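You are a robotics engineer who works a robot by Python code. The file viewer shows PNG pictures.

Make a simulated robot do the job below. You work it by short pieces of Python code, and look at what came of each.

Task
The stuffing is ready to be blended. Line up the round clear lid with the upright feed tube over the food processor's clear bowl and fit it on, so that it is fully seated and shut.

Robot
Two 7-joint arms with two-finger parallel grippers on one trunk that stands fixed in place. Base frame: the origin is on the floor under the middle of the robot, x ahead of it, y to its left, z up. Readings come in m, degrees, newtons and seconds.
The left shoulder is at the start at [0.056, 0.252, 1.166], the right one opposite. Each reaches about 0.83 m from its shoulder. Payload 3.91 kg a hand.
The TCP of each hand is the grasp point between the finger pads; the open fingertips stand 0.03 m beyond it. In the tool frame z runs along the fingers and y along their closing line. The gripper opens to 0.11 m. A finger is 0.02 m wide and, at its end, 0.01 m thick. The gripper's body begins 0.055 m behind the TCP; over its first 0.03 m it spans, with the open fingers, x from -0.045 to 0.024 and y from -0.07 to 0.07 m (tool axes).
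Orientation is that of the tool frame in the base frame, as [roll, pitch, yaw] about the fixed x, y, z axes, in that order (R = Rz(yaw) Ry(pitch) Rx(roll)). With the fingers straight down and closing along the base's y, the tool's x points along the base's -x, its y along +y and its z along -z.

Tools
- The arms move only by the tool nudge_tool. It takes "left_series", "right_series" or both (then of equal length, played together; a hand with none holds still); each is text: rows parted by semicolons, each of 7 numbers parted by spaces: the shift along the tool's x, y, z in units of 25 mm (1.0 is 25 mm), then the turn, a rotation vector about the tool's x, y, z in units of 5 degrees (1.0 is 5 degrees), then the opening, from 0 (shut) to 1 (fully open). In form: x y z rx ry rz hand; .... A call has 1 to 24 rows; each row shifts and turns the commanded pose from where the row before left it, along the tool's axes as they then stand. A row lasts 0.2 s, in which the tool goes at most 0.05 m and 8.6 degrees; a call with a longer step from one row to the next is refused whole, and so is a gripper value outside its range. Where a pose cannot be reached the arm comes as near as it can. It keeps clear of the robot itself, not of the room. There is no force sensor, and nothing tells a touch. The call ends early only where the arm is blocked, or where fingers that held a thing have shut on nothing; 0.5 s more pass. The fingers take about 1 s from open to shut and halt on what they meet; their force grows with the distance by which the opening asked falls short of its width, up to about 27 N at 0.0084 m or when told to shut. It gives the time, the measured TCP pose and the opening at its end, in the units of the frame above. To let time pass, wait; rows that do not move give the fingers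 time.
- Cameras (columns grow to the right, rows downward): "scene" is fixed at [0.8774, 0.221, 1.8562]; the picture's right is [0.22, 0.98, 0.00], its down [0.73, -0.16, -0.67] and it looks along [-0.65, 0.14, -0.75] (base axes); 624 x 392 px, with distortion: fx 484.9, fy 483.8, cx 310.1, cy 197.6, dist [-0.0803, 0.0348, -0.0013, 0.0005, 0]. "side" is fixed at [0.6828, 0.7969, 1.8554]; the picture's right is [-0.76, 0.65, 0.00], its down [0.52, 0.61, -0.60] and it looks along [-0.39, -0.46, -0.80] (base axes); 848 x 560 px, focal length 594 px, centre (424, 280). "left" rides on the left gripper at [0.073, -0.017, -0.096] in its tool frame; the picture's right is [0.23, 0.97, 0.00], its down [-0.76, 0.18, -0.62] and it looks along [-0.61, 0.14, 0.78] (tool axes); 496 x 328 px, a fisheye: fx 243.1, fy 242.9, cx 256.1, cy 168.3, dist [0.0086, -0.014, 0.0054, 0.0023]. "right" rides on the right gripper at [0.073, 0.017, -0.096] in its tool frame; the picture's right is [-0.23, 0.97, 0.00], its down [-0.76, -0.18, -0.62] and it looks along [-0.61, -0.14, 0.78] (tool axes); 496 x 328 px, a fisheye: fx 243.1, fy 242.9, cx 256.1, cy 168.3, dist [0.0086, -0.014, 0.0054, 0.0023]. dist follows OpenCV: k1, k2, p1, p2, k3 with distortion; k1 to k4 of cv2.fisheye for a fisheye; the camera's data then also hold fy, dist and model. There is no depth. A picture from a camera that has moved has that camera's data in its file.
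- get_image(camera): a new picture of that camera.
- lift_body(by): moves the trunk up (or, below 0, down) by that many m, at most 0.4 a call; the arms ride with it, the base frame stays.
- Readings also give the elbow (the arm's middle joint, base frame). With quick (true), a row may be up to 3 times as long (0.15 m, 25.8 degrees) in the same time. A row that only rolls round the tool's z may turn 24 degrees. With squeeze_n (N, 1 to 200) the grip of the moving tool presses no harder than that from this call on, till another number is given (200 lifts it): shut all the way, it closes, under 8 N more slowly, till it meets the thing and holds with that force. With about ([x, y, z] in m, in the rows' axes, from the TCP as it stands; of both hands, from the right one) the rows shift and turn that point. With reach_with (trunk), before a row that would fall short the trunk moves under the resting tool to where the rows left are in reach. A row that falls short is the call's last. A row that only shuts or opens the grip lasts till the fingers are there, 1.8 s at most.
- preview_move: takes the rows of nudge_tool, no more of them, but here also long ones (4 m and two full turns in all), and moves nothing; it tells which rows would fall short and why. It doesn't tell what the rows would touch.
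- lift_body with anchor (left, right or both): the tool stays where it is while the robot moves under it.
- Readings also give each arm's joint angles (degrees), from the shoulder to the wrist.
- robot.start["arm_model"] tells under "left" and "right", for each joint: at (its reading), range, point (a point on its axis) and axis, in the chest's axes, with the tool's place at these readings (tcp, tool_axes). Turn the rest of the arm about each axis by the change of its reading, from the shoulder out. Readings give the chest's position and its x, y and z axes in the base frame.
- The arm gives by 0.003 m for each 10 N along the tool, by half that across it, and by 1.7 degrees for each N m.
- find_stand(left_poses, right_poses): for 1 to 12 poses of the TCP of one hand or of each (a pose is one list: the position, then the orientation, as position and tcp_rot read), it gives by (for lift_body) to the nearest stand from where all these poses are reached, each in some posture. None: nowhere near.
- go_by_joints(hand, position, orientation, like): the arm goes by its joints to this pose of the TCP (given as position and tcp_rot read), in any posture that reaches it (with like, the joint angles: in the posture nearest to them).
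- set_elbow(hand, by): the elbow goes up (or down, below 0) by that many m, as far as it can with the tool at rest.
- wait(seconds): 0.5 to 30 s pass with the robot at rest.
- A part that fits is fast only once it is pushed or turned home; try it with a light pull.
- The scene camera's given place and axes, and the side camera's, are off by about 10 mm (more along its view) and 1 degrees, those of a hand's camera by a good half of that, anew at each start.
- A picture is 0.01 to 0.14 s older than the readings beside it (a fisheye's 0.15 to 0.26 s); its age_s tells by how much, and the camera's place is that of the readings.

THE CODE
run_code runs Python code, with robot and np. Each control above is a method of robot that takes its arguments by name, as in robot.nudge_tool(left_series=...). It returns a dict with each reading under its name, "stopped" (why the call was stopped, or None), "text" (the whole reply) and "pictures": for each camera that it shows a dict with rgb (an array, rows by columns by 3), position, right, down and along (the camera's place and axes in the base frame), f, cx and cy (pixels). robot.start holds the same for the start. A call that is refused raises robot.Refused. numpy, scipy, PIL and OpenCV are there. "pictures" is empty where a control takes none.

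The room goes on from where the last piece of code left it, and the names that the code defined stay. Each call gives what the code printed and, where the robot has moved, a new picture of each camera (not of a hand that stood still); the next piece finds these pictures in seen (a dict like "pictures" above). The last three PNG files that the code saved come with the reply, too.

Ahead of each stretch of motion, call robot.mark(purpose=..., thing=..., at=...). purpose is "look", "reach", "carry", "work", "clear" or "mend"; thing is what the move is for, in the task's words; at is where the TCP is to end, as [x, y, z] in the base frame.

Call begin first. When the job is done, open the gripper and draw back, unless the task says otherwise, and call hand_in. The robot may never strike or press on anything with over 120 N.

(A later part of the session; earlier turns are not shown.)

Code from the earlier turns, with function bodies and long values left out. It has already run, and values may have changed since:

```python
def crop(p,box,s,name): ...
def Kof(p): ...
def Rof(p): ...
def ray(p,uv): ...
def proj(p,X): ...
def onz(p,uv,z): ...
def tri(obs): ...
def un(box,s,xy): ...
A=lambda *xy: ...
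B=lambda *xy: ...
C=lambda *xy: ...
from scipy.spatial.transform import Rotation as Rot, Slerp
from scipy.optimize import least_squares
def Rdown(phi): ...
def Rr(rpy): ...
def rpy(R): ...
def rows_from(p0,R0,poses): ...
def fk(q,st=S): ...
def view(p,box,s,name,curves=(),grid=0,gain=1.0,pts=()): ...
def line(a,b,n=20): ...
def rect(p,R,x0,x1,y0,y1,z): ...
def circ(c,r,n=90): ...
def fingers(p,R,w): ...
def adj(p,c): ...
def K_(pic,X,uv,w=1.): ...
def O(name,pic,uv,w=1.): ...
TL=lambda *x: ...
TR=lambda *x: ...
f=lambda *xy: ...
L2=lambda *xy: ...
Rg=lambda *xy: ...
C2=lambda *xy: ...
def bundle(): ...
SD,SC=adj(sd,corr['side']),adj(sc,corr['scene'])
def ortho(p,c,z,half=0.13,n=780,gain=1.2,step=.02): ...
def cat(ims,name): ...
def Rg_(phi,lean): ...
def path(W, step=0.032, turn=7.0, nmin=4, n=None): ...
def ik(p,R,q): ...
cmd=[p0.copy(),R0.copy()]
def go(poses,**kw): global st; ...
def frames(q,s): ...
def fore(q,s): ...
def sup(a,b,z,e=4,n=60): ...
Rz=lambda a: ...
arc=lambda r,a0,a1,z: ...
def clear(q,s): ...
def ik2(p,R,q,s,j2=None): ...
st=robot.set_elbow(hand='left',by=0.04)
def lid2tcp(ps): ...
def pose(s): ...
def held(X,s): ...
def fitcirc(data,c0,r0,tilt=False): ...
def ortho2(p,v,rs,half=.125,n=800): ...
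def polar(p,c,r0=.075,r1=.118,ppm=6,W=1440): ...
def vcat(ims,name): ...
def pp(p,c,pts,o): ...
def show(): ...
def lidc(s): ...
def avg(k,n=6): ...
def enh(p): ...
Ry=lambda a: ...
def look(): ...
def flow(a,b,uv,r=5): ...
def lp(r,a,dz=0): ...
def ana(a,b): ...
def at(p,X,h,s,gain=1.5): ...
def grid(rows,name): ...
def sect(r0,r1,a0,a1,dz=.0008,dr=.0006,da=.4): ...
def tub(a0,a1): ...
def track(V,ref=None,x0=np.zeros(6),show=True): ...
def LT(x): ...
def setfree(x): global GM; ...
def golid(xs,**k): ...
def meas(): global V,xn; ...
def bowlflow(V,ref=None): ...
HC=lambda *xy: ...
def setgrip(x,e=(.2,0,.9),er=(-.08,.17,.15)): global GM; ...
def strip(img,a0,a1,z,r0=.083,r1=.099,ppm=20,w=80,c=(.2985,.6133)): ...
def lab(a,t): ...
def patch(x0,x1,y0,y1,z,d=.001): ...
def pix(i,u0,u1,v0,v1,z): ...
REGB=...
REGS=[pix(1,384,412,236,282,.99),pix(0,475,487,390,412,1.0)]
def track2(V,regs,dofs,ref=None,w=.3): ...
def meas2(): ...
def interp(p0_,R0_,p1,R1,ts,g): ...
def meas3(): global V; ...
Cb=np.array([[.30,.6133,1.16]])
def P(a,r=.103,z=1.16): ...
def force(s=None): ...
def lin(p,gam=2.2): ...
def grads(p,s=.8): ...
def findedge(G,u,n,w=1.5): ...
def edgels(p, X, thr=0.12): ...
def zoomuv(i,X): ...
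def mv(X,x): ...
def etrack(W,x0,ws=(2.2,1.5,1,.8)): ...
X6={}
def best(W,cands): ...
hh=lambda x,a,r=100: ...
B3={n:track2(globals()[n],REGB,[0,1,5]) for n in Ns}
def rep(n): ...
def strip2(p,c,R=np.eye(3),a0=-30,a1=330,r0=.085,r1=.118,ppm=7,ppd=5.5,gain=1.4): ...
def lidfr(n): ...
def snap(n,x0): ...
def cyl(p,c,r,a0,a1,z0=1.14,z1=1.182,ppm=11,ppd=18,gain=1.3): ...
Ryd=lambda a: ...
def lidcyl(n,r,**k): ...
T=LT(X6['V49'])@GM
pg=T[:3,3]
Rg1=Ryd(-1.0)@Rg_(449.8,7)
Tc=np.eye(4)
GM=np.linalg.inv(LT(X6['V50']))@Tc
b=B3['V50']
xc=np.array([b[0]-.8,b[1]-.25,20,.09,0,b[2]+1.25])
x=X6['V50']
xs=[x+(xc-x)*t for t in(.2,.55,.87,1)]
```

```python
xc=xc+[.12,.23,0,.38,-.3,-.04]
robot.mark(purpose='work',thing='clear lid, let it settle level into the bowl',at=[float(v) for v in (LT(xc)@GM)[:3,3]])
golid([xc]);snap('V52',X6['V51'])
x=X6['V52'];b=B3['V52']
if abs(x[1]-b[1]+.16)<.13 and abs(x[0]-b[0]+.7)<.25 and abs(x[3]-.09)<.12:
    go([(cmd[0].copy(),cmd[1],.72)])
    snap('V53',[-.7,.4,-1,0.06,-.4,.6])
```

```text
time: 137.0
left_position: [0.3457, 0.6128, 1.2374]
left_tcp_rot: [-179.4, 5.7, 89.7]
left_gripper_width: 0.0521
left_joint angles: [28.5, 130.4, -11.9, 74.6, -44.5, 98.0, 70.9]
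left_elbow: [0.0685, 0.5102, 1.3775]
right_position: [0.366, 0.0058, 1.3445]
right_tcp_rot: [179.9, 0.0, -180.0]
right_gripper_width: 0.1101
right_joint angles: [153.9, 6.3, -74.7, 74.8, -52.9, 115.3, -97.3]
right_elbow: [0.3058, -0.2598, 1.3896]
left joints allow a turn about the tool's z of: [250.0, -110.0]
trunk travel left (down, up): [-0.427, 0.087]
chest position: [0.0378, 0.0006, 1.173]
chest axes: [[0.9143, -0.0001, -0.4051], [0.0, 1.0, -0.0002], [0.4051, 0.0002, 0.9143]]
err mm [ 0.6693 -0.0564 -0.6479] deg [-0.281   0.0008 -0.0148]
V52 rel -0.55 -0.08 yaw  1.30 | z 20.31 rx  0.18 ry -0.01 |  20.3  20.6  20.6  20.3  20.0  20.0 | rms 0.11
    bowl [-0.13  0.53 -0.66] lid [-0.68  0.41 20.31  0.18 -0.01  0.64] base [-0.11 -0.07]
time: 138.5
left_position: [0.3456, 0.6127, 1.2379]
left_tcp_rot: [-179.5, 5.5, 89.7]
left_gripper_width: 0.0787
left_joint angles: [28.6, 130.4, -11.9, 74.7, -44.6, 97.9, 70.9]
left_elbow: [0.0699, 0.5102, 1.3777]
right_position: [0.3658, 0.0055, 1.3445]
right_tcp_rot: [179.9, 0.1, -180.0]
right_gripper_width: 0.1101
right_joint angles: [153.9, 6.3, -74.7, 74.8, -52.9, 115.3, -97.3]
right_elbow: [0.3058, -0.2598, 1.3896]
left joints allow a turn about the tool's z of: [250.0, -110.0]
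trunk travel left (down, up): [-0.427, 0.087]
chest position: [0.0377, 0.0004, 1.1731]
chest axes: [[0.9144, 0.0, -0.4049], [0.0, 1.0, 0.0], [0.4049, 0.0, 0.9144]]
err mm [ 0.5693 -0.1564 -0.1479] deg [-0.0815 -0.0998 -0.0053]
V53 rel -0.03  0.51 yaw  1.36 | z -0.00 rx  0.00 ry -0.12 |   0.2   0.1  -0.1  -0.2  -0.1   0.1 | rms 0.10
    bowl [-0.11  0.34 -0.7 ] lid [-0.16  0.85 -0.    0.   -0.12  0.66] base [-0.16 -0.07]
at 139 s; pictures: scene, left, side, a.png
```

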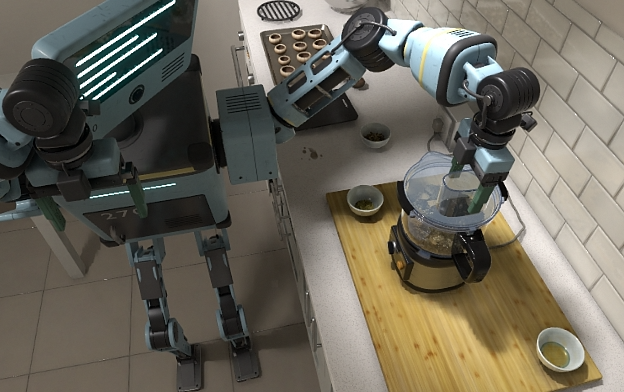

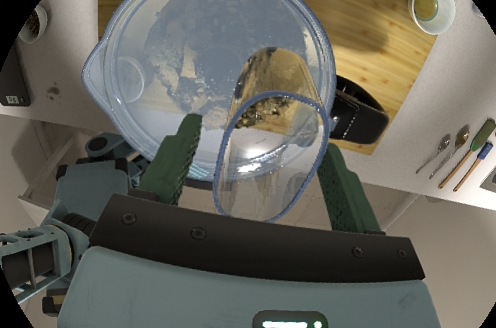

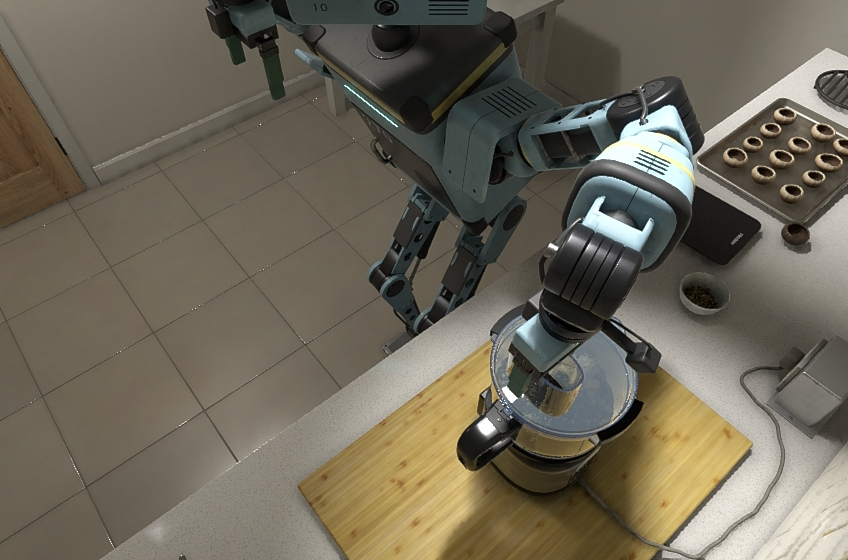

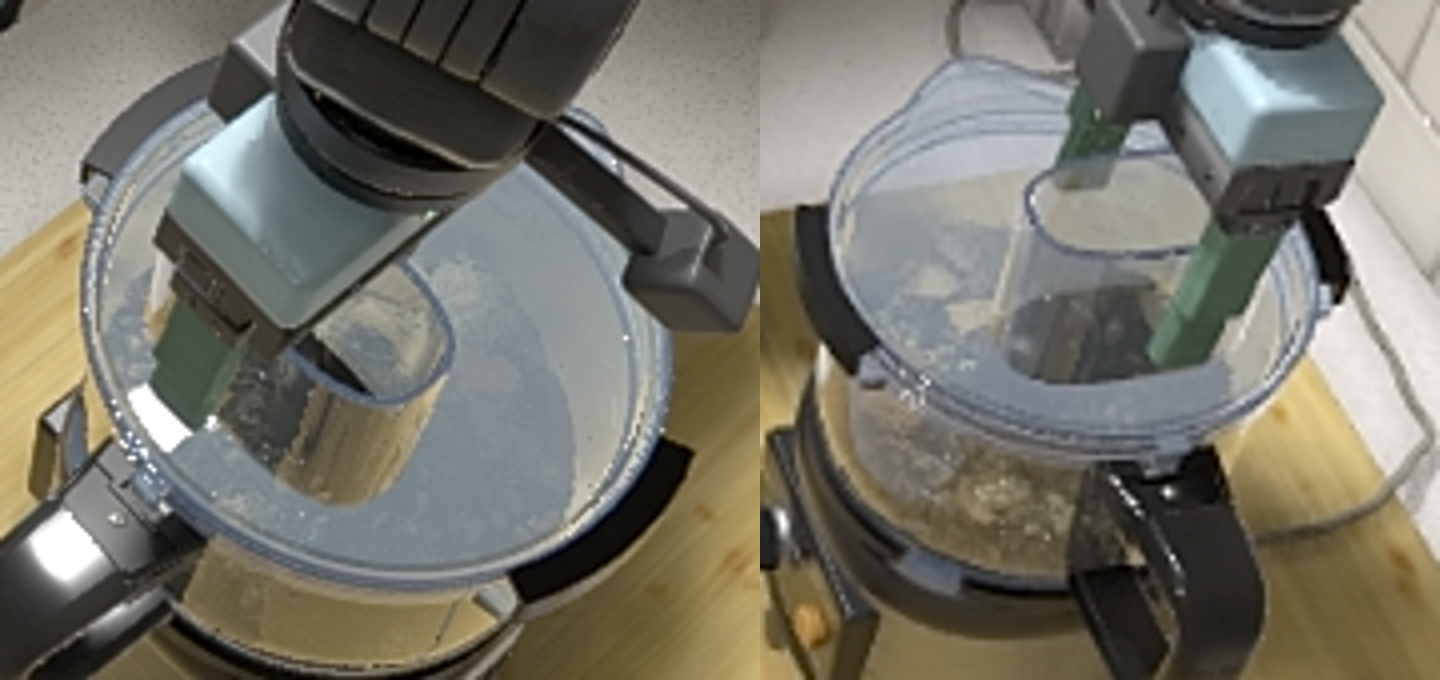

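```python
T=LT(X6['V53'])@GM;pg=T[:3,3].copy();pg[2]-=.003;Rg1=Rg_(449.8,6);print(pg)
robot.mark(purpose='mend',thing='clear lid, by its feed tube',at=[float(v) for v in pg])
go([((cmd[0]+pg)/2,Rg1,.68),(pg,Rg1,.62),(pg,Rg1,0)])
snap('V54',X6['V53'])
Tc=np.eye(4);Tc[:3,:3]=cmd[1];Tc[:3,3]=cmd[0];GM=np.linalg.inv(LT(X6['V54']))@Tc
b=B3['V54']
def LY(d,z,dx=0,dy=0,rx=0,ry=0):
    # lid level and centred, turned by d from the lined-up yaw, z mm above the on-lugs height
    T=LT([b[0]-.62+dx,b[1]-.16+dy,z-.1,.06,-.5,b[2]+1.25]);T[:3,:3]=Rot.from_rotvec([rx,ry,0],degrees=True).as_matrix()@Rot.from_euler('z',d,degrees=True).as_matrix()@T[:3,:3];return T
def HP(*a,g=0,**k): T=LY(*a,**k)@GM;return (T[:3,3],T[:3,:3],g)
for sg in(-1,1):
    ps=[HP(0,3.5)]+[HP(sg*d,4) for d in np.linspace(4,50,8)]+[HP(sg*50,-12)]
    print(sg,ps[-1][0],robot.preview_move(left_series=rows_from(cmd[0],cmd[1],ps))['text'])
rows=[]
for sg in(-1,1):
    cv=[]
    for a0 in(88.7,268.7):
        t=np.radians(np.linspace(a0-22.3,a0+22.3,30)+sg*50)
        for r_ in(.104,.107):cv.append((np.c_[.3+r_*np.cos(t),.6133+r_*np.sin(t),np.full(30,1.157)],'red'))
    rows.append(view(SD,(465,280,665,480),5,None,curves=cv,gain=1.3))
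grid([rows],'b.png')
```

```text
[0.3458 0.6136 1.2149]
time: 140.8
left_position: [0.3464, 0.6133, 1.2149]
left_tcp_rot: [-179.8, 6.1, 89.6]
left_gripper_width: 0.0516
left_joint angles: [30.2, 128.6, -14.0, 78.0, -45.5, 95.0, 72.0]
left_elbow: [0.065, 0.5198, 1.3672]
right_position: [0.3659, 0.0055, 1.3445]
right_tcp_rot: [179.9, 0.1, -180.0]
right_gripper_width: 0.1101
right_joint angles: [153.9, 6.3, -74.7, 74.8, -52.9, 115.3, -97.3]
right_elbow: [0.3058, -0.2598, 1.3896]
left joints allow a turn about the tool's z of: [250.0, -110.0]
trunk travel left (down, up): [-0.427, 0.087]
chest position: [0.0377, 0.0004, 1.173]
chest axes: [[0.9143, 0.0, -0.4049], [0.0, 1.0, 0.0], [0.4049, 0.0, 0.9143]]
err mm [ 0.6046 -0.3001 -0.0178] deg [-0.099   0.1994 -0.2211]
V54 rel -0.16  0.33 yaw  1.32 | z  0.02 rx  0.01 ry -0.14 |   0.3   0.1  -0.1  -0.2  -0.1   0.1 | rms 0.09
    bowl [-0.11  0.53 -0.62] lid [-0.3   0.86  0.02  0.01 -0.14  0.7 ] base [-0.16 -0.07]
-1 [0.3283 0.579  1.2031] every row is in reach
1 [0.3298 0.6478 1.2031] every row is in reach
at 143 s; pictures: scene, left, side, a.png, b.png
```

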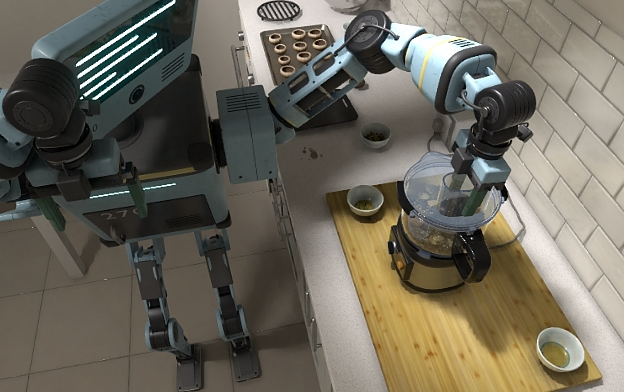

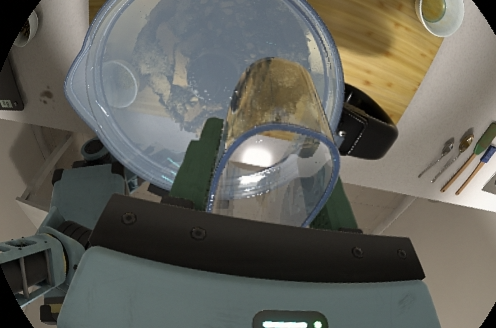

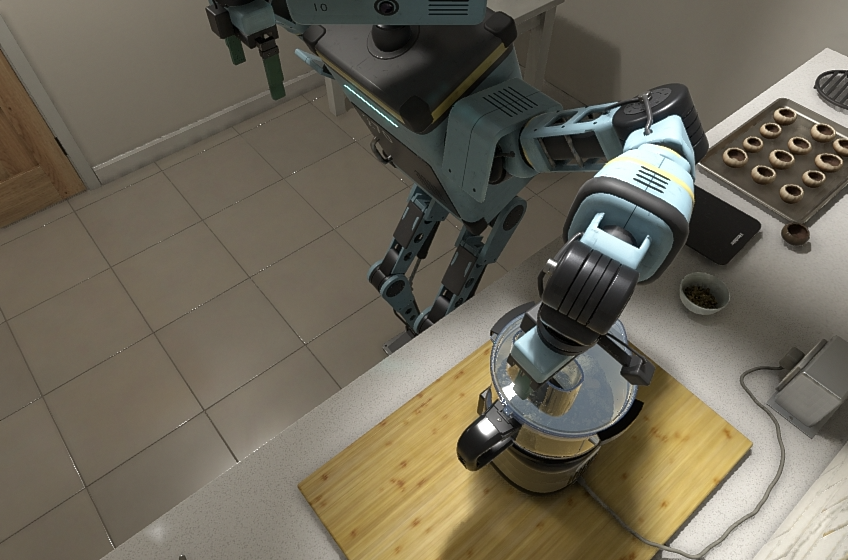

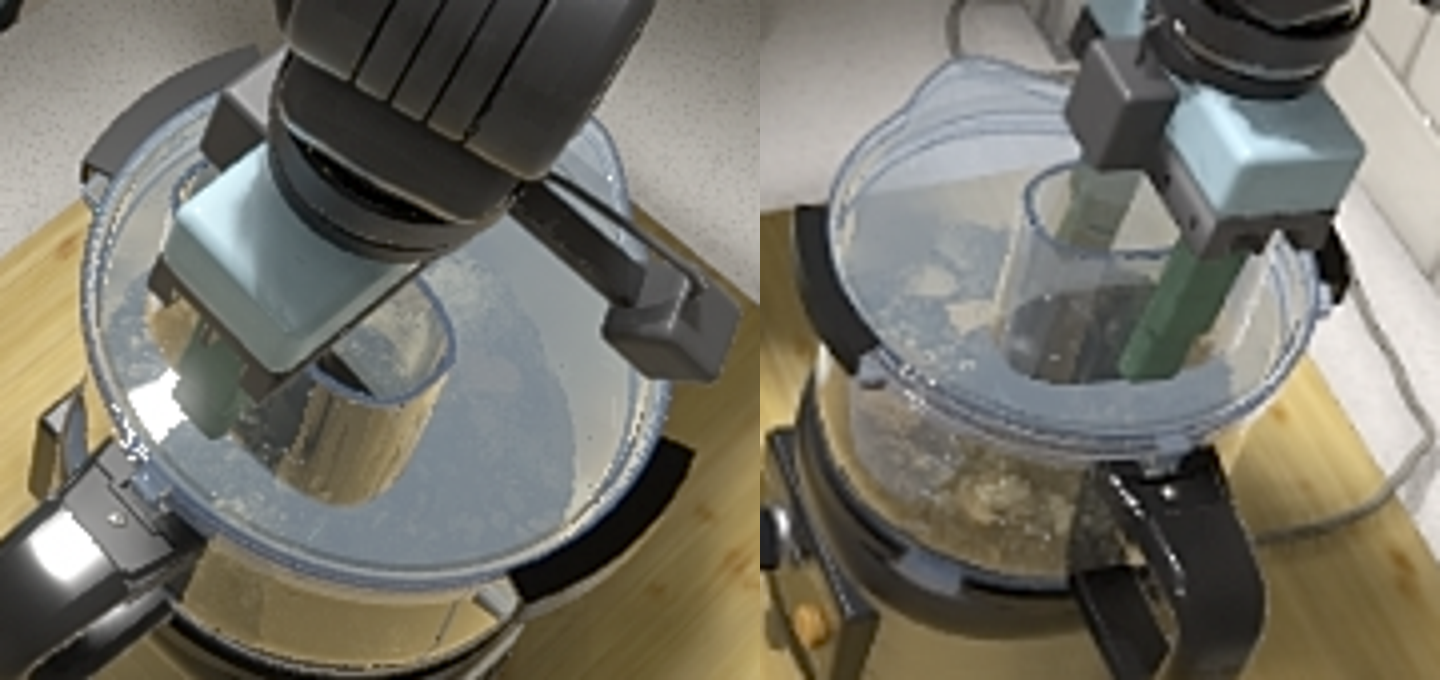

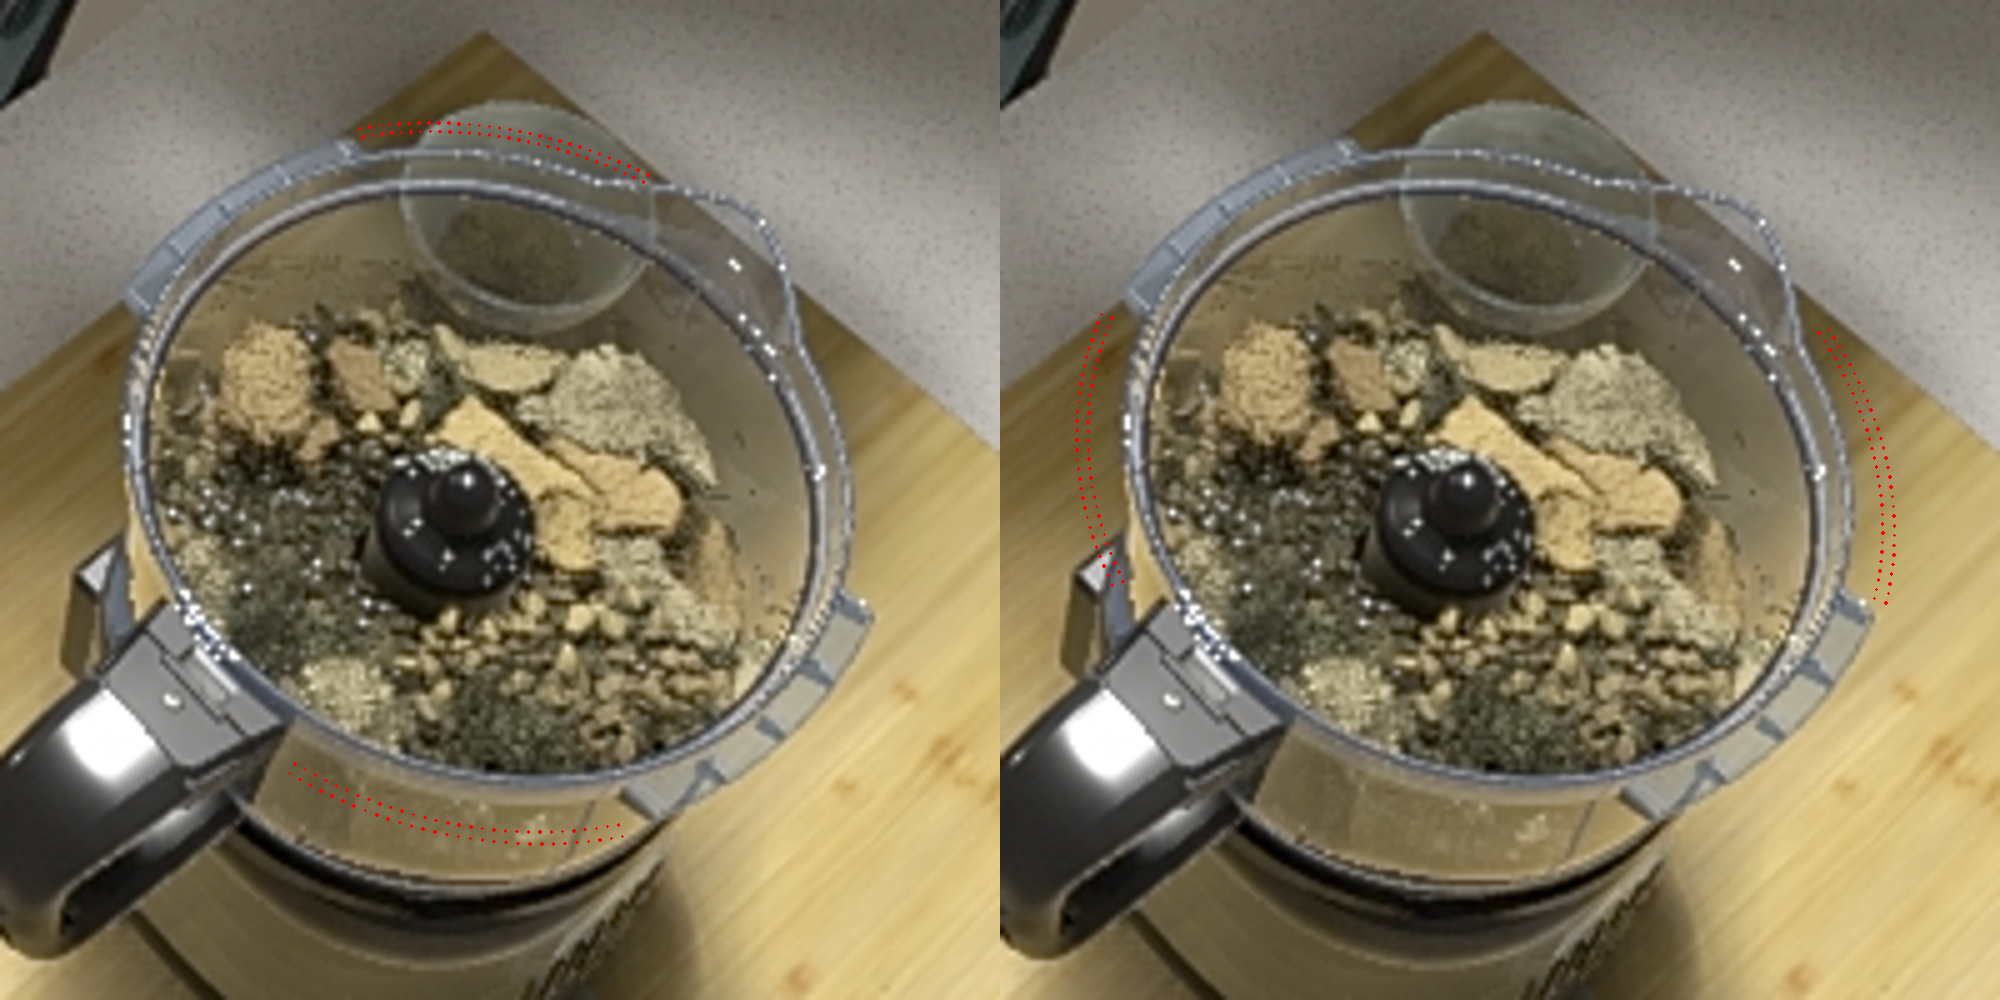

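```python
ps=[HP(0,2.5,dx=.2,dy=.2),HP(-1.5,4.5)]+[HP(-d,4.5,ry=.1) for d in (6,12.5,19.5,26.5,33.5,40,45.5,48.5)]
robot.mark(purpose='mend',thing='clear lid, turn its clips off the lugs',at=[float(v) for v in ps[-1][0]])
go(ps)
V55=[avg(k,6) for k in ('side','scene','left')]
print('bowl',track2(V55,REGB,[0,1,5]))
grid([[at(V55[0],Cb,100,5),at(V55[1],Cb,72,1000/144+1e-9)]],'a.png')
```

```text
time: 145.7
left_position: [0.3285, 0.5802, 1.2188]
left_tcp_rot: [179.9, 6.2, 41.4]
left_gripper_width: 0.0516
left_joint angles: [35.6, 124.5, -8.2, 86.4, -52.8, 102.0, 34.4]
left_elbow: [0.0463, 0.5289, 1.3544]
right_position: [0.3654, 0.0057, 1.3447]
right_tcp_rot: [179.9, 0.1, -180.0]
right_gripper_width: 0.1101
right_joint angles: [153.7, 6.4, -74.8, 75.0, -53.0, 115.2, -97.3]
right_elbow: [0.3084, -0.2623, 1.3886]
left joints allow a turn about the tool's z of: [210.0, -150.0]
trunk travel left (down, up): [-0.427, 0.087]
chest position: [0.0369, 0.0007, 1.175]
chest axes: [[0.9153, 0.0, -0.4028], [0.0, 1.0, -0.0001], [0.4028, 0.0001, 0.9153]]
err mm [-0.7975  0.4978 -0.7241] deg [0.0263 0.2601 0.1758]
bowl [ 0.06  0.41 -0.14]
at 148 s; pictures: scene, left, side, a.png
```

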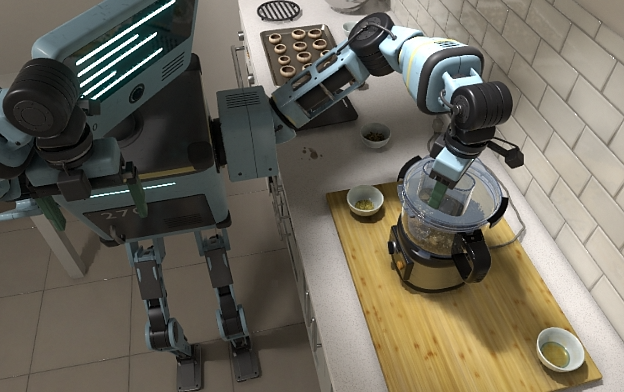

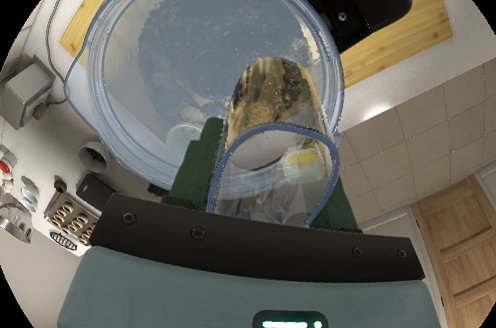

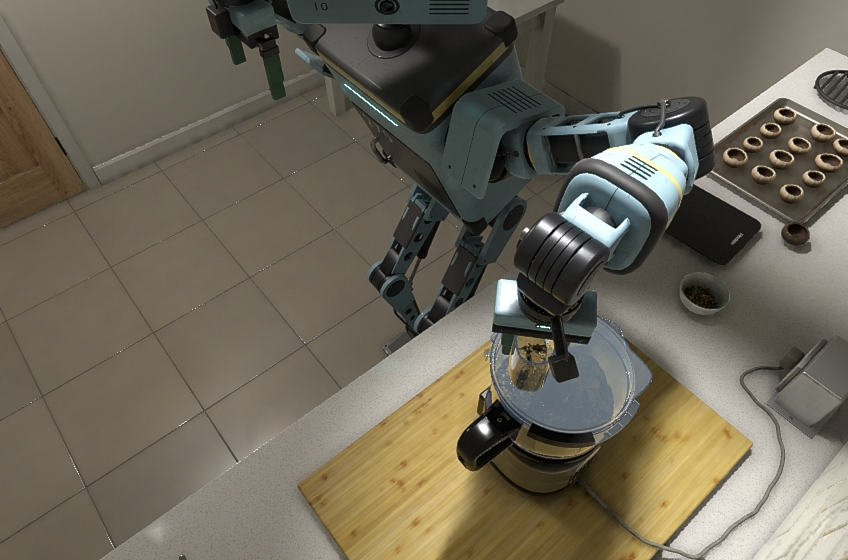

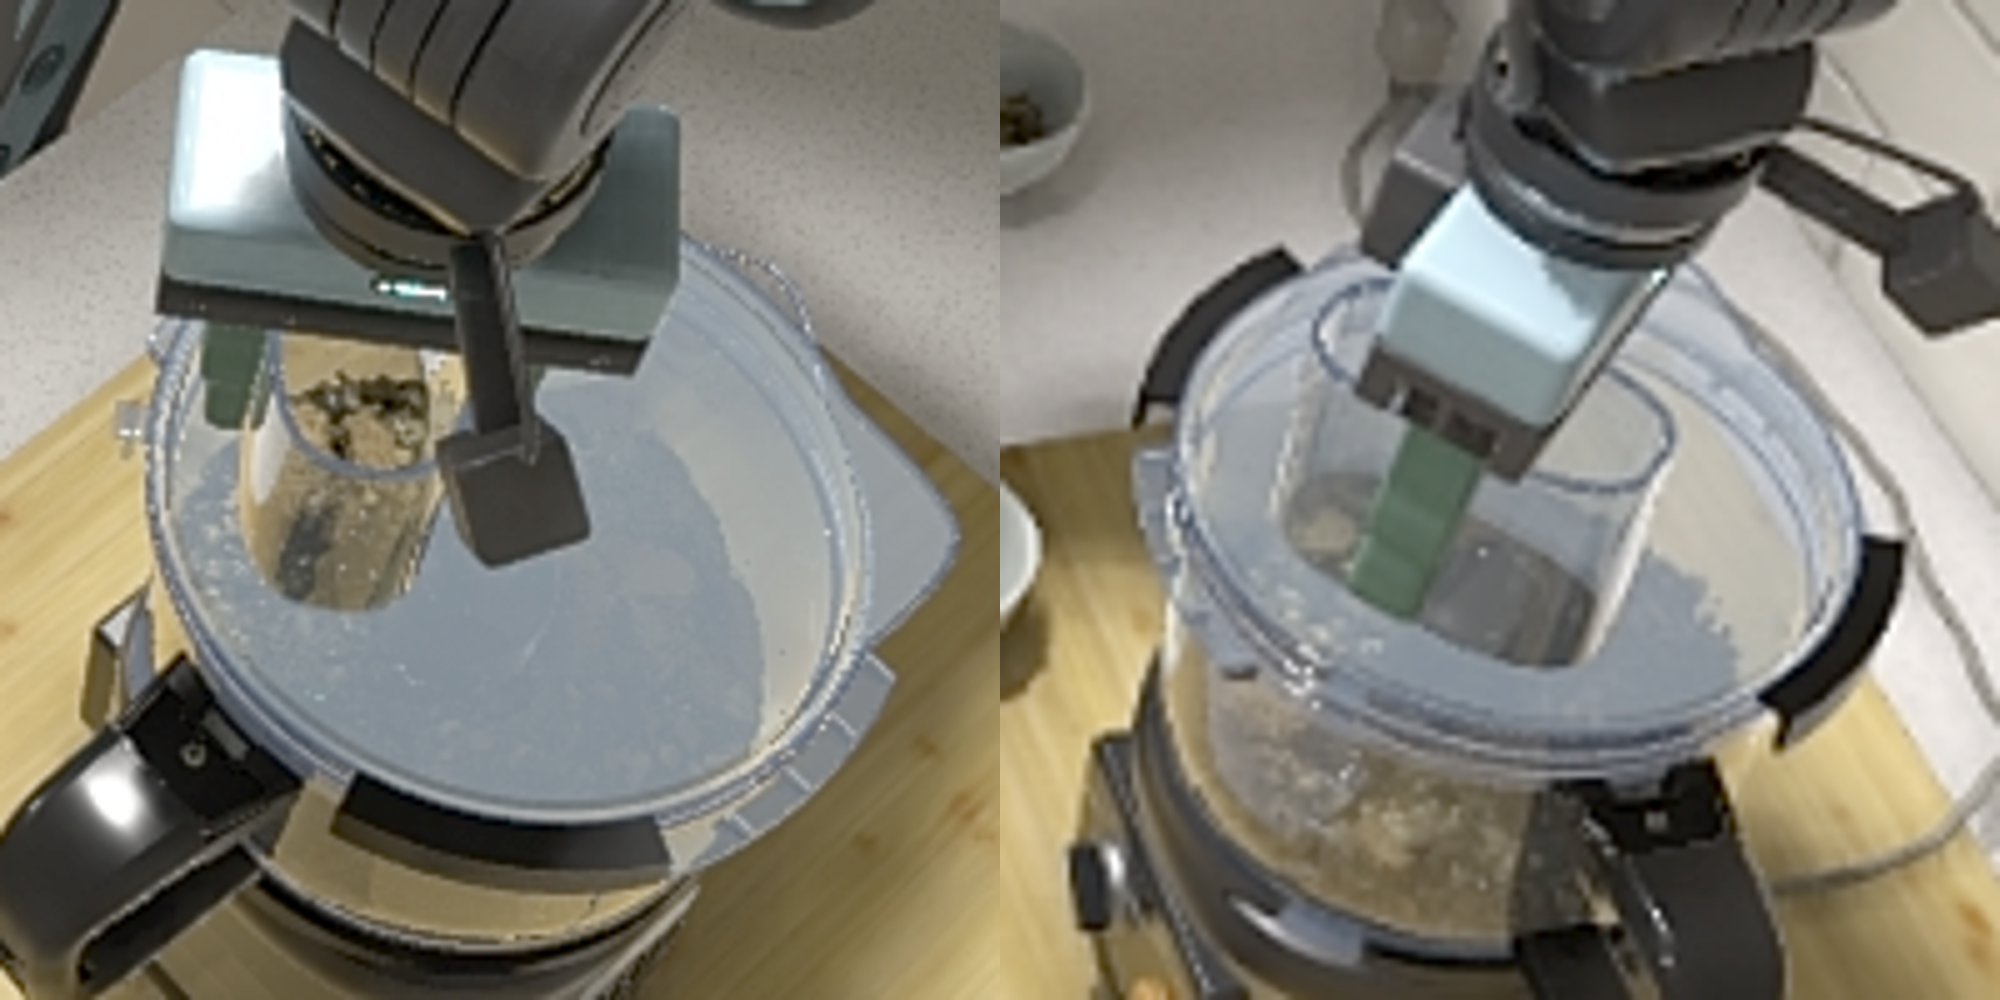

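```python
grid([[at(V55[1],P(241,z=1.168),12,20),at(V55[1],P(18,z=1.168),12,20),at(V55[1],P(310,z=1.16),20,12),at(SC,P(310,z=1.16),20,12)],[at(V55[0],P(310,z=1.17),12,20),at(V55[0],P(18,z=1.168),12,20),at(V55[0],P(63,z=1.165),12,20),at(V55[1],P(197,z=1.168),12,20)]],'a.png')
view(V55[2],(40,0,400,240),5,'b.png')
```

```text
at 148 s; pictures: a.png, b.png
```

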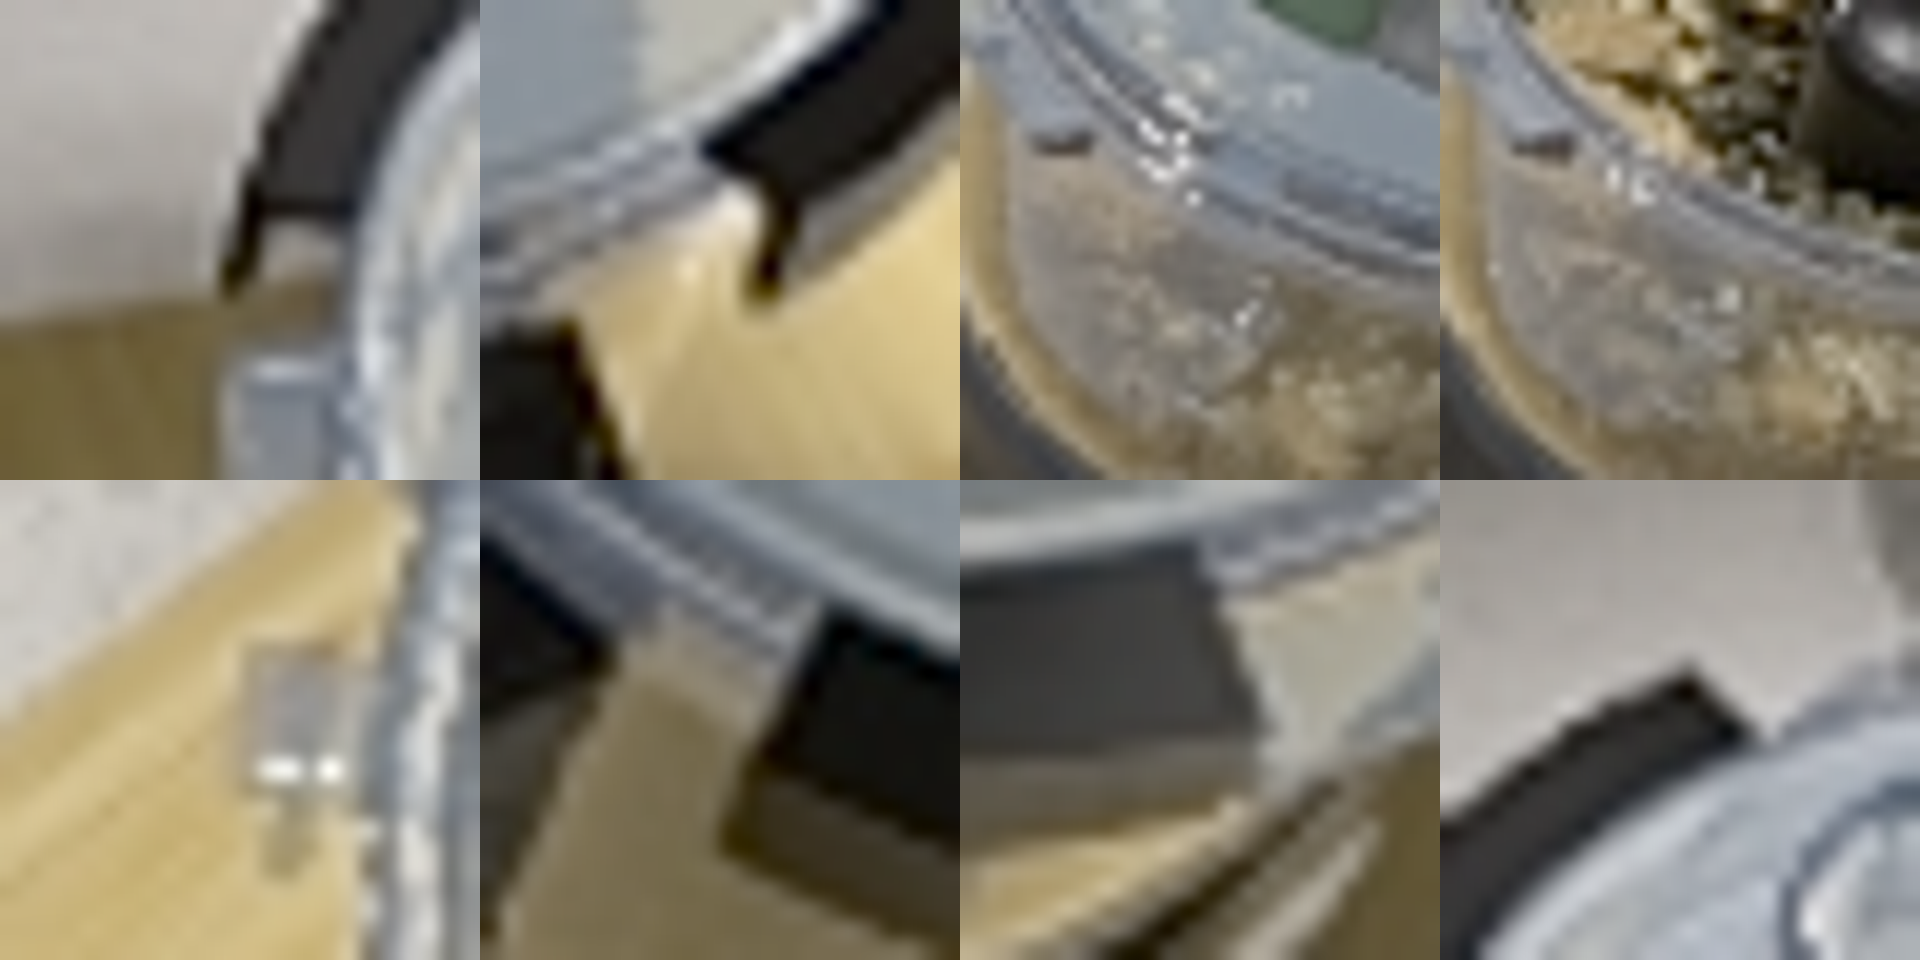

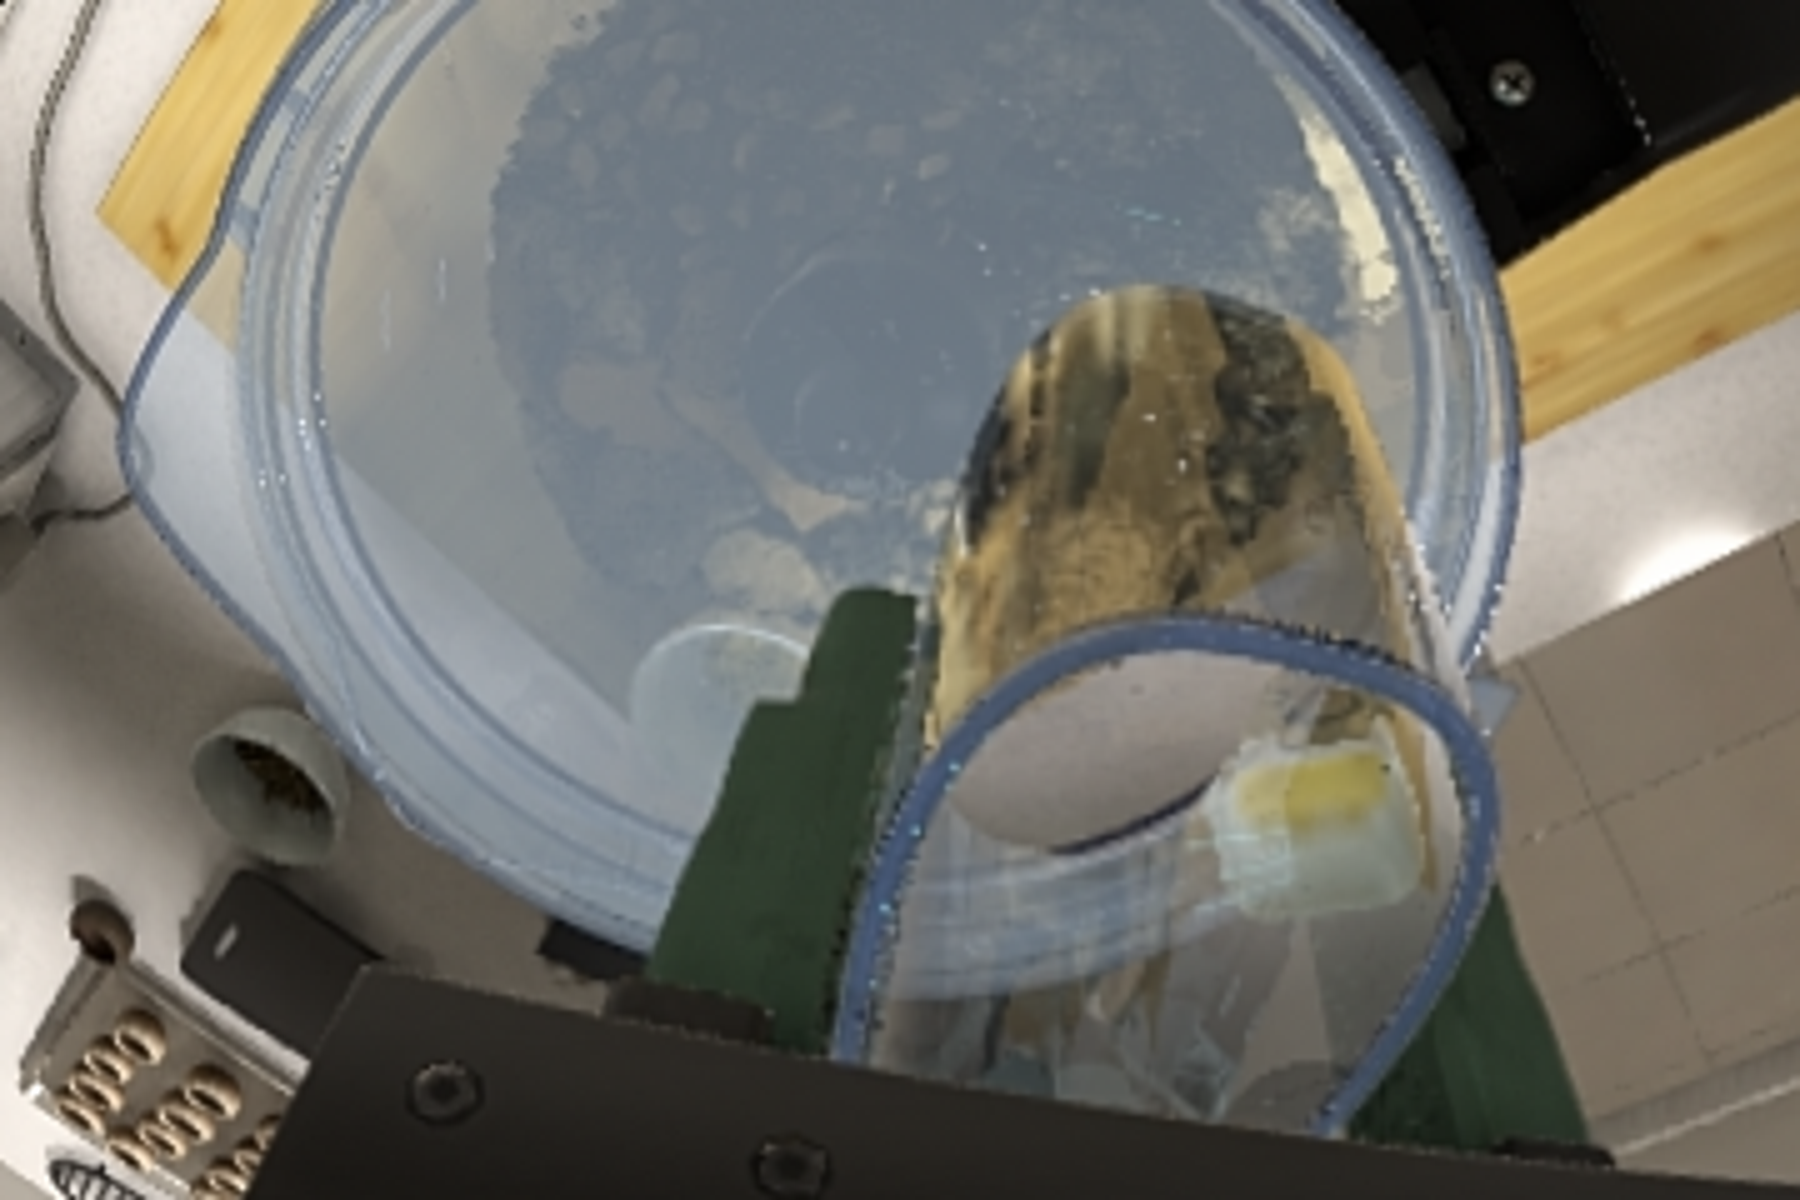

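```python
def mktracker(ref,T,parts):
    c0=T[:3,3].copy();X_=[[],[]];N_=[[],[]]
    for i,X,thr,flt in parts:
        Xw=(X@Rot.from_rotvec([-.06,.5,0],degrees=True).as_matrix().T)@T[:3,:3].T+c0
        Xe,n=edgels(ref[i],Xw,thr);m=flt(proj(ref[i],Xe),n) if flt else np.ones(len(n),bool);X_[i].append(Xe[m]-c0);N_[i].append(n[m])
    X_=[np.vstack(a) for a in X_];N_=[np.vstack(a) for a in N_]
    m_=lambda X,x:X@Rot.from_rotvec(x[3:],degrees=True).as_matrix().T+c0+x[:3]/1000
    def tr(W,x0,ws=(2,1.5,1,.8)):
        x=np.array(x0,float);G=[grads(p) for p in W[:2]]
        for w in ws:
            F=[findedge(G[i],proj(ref[i],m_(X_[i],x)),N_[i],w) for i in(0,1)]
            rr=lambda x:np.concatenate([((F[i][0]-proj(ref[i],m_(X_[i],x)))*N_[i]).sum(1)[F[i][1]] for i in(0,1)])
            x=least_squares(rr,x,loss='cauchy',f_scale=.12*w,jac='3-point').x
        return x,np.sum(np.exp(-(rr(x)/.15)**2))/sum(map(len,X_))
    return tr,[X+c0 for X in X_]
parts=[(0,sect(.0925,.109,65,109),.2,None),(0,sect(.098,.119,164,192,dz=0),.1,None),(0,tub(50,130),.08,None),
       (1,sect(.0925,.109,65,112),.2,None),(1,sect(.0925,.109,243,290),.2,None),(1,tub(25,150),.06,None),(1,tub(240,325),.06,None)]
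trR,XR=mktracker(V55,LY(-48.5,4.0),parts)
grid([[view(V55[i],b_,s,None,curves=[(XR[i],'red')]) for i,b_,s in((0,(465,275,665,475),5),(1,(390,135,515,260),8))]],'b.png')
st0=st;e0=np.array([0,.0004,-.0003])
ps=[HP(-48.5,z,ry=.1) for z in(1.5,-2.5,-4.8)]
robot.mark(purpose='carry',thing='clear lid, set it on the rim with its clips beside the lugs',at=[float(v) for v in ps[-1][0]])
go(ps);force()
def snapR(n,yaw=0):
    W=[avg(k,4) for k in ('side','scene','left')];globals()[n]=W
    x,s=max([trR(W,[0,0,z,0,0,yaw]) for z in(-4,-6,-8,-10)],key=lambda o:o[1]);x[2]+=4
    print(n,np.round(x,2),'fit %.2f'%s,{a:round(float(hh(x,a,94)),1) for a in range(0,360,60)},'bowl',track2(W,REGB,[0,1,5],ref=V55),'base',track2(W,REGS,[0,1,2],ref=V55))
    grid([[at(W[0],Cb,100,5),at(W[1],Cb,72,1000/144+1e-9)]],'a.png');return x
x56=snapR('V56')
```

```text
time: 148.4
left_position: [0.3278, 0.5797, 1.2103]
left_tcp_rot: [179.8, 6.1, 41.3]
left_gripper_width: 0.0516
left_joint angles: [36.2, 123.9, -9.1, 87.6, -53.5, 101.1, 34.8]
left_elbow: [0.0452, 0.5315, 1.3526]
right_position: [0.3654, 0.0056, 1.3447]
right_tcp_rot: [179.9, 0.1, -180.0]
right_gripper_width: 0.1101
right_joint angles: [153.7, 6.4, -74.8, 75.0, -53.0, 115.2, -97.3]
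right_elbow: [0.3084, -0.2623, 1.3886]
left joints allow a turn about the tool's z of: [210.0, -150.0]
trunk travel left (down, up): [-0.427, 0.087]
chest position: [0.0368, 0.0006, 1.175]
chest axes: [[0.9153, 0.0, -0.4027], [0.0, 1.0, -0.0001], [0.4027, 0.0001, 0.9153]]
err mm [-1.4975 -0.0022  0.0759] deg [0.0177 0.1193 0.0866]
trunk give [-0.1 -0.1  0. ] arm give [-1.4 -0.3  0.4] force on lid [ 9.3  2.1 -1.6]
V56 [ 0.13  0.09 -3.93  0.08 -0.02  0.05] fit 0.49 {0: -3.9, 60: -3.8, 120: -3.8, 180: -4.0, 240: -4.1, 300: -4.0} bowl [ 0.29  0.62 -0.41] base [0.   0.   0.02]
at 150 s; pictures: scene, left, side, b.png, a.png
```

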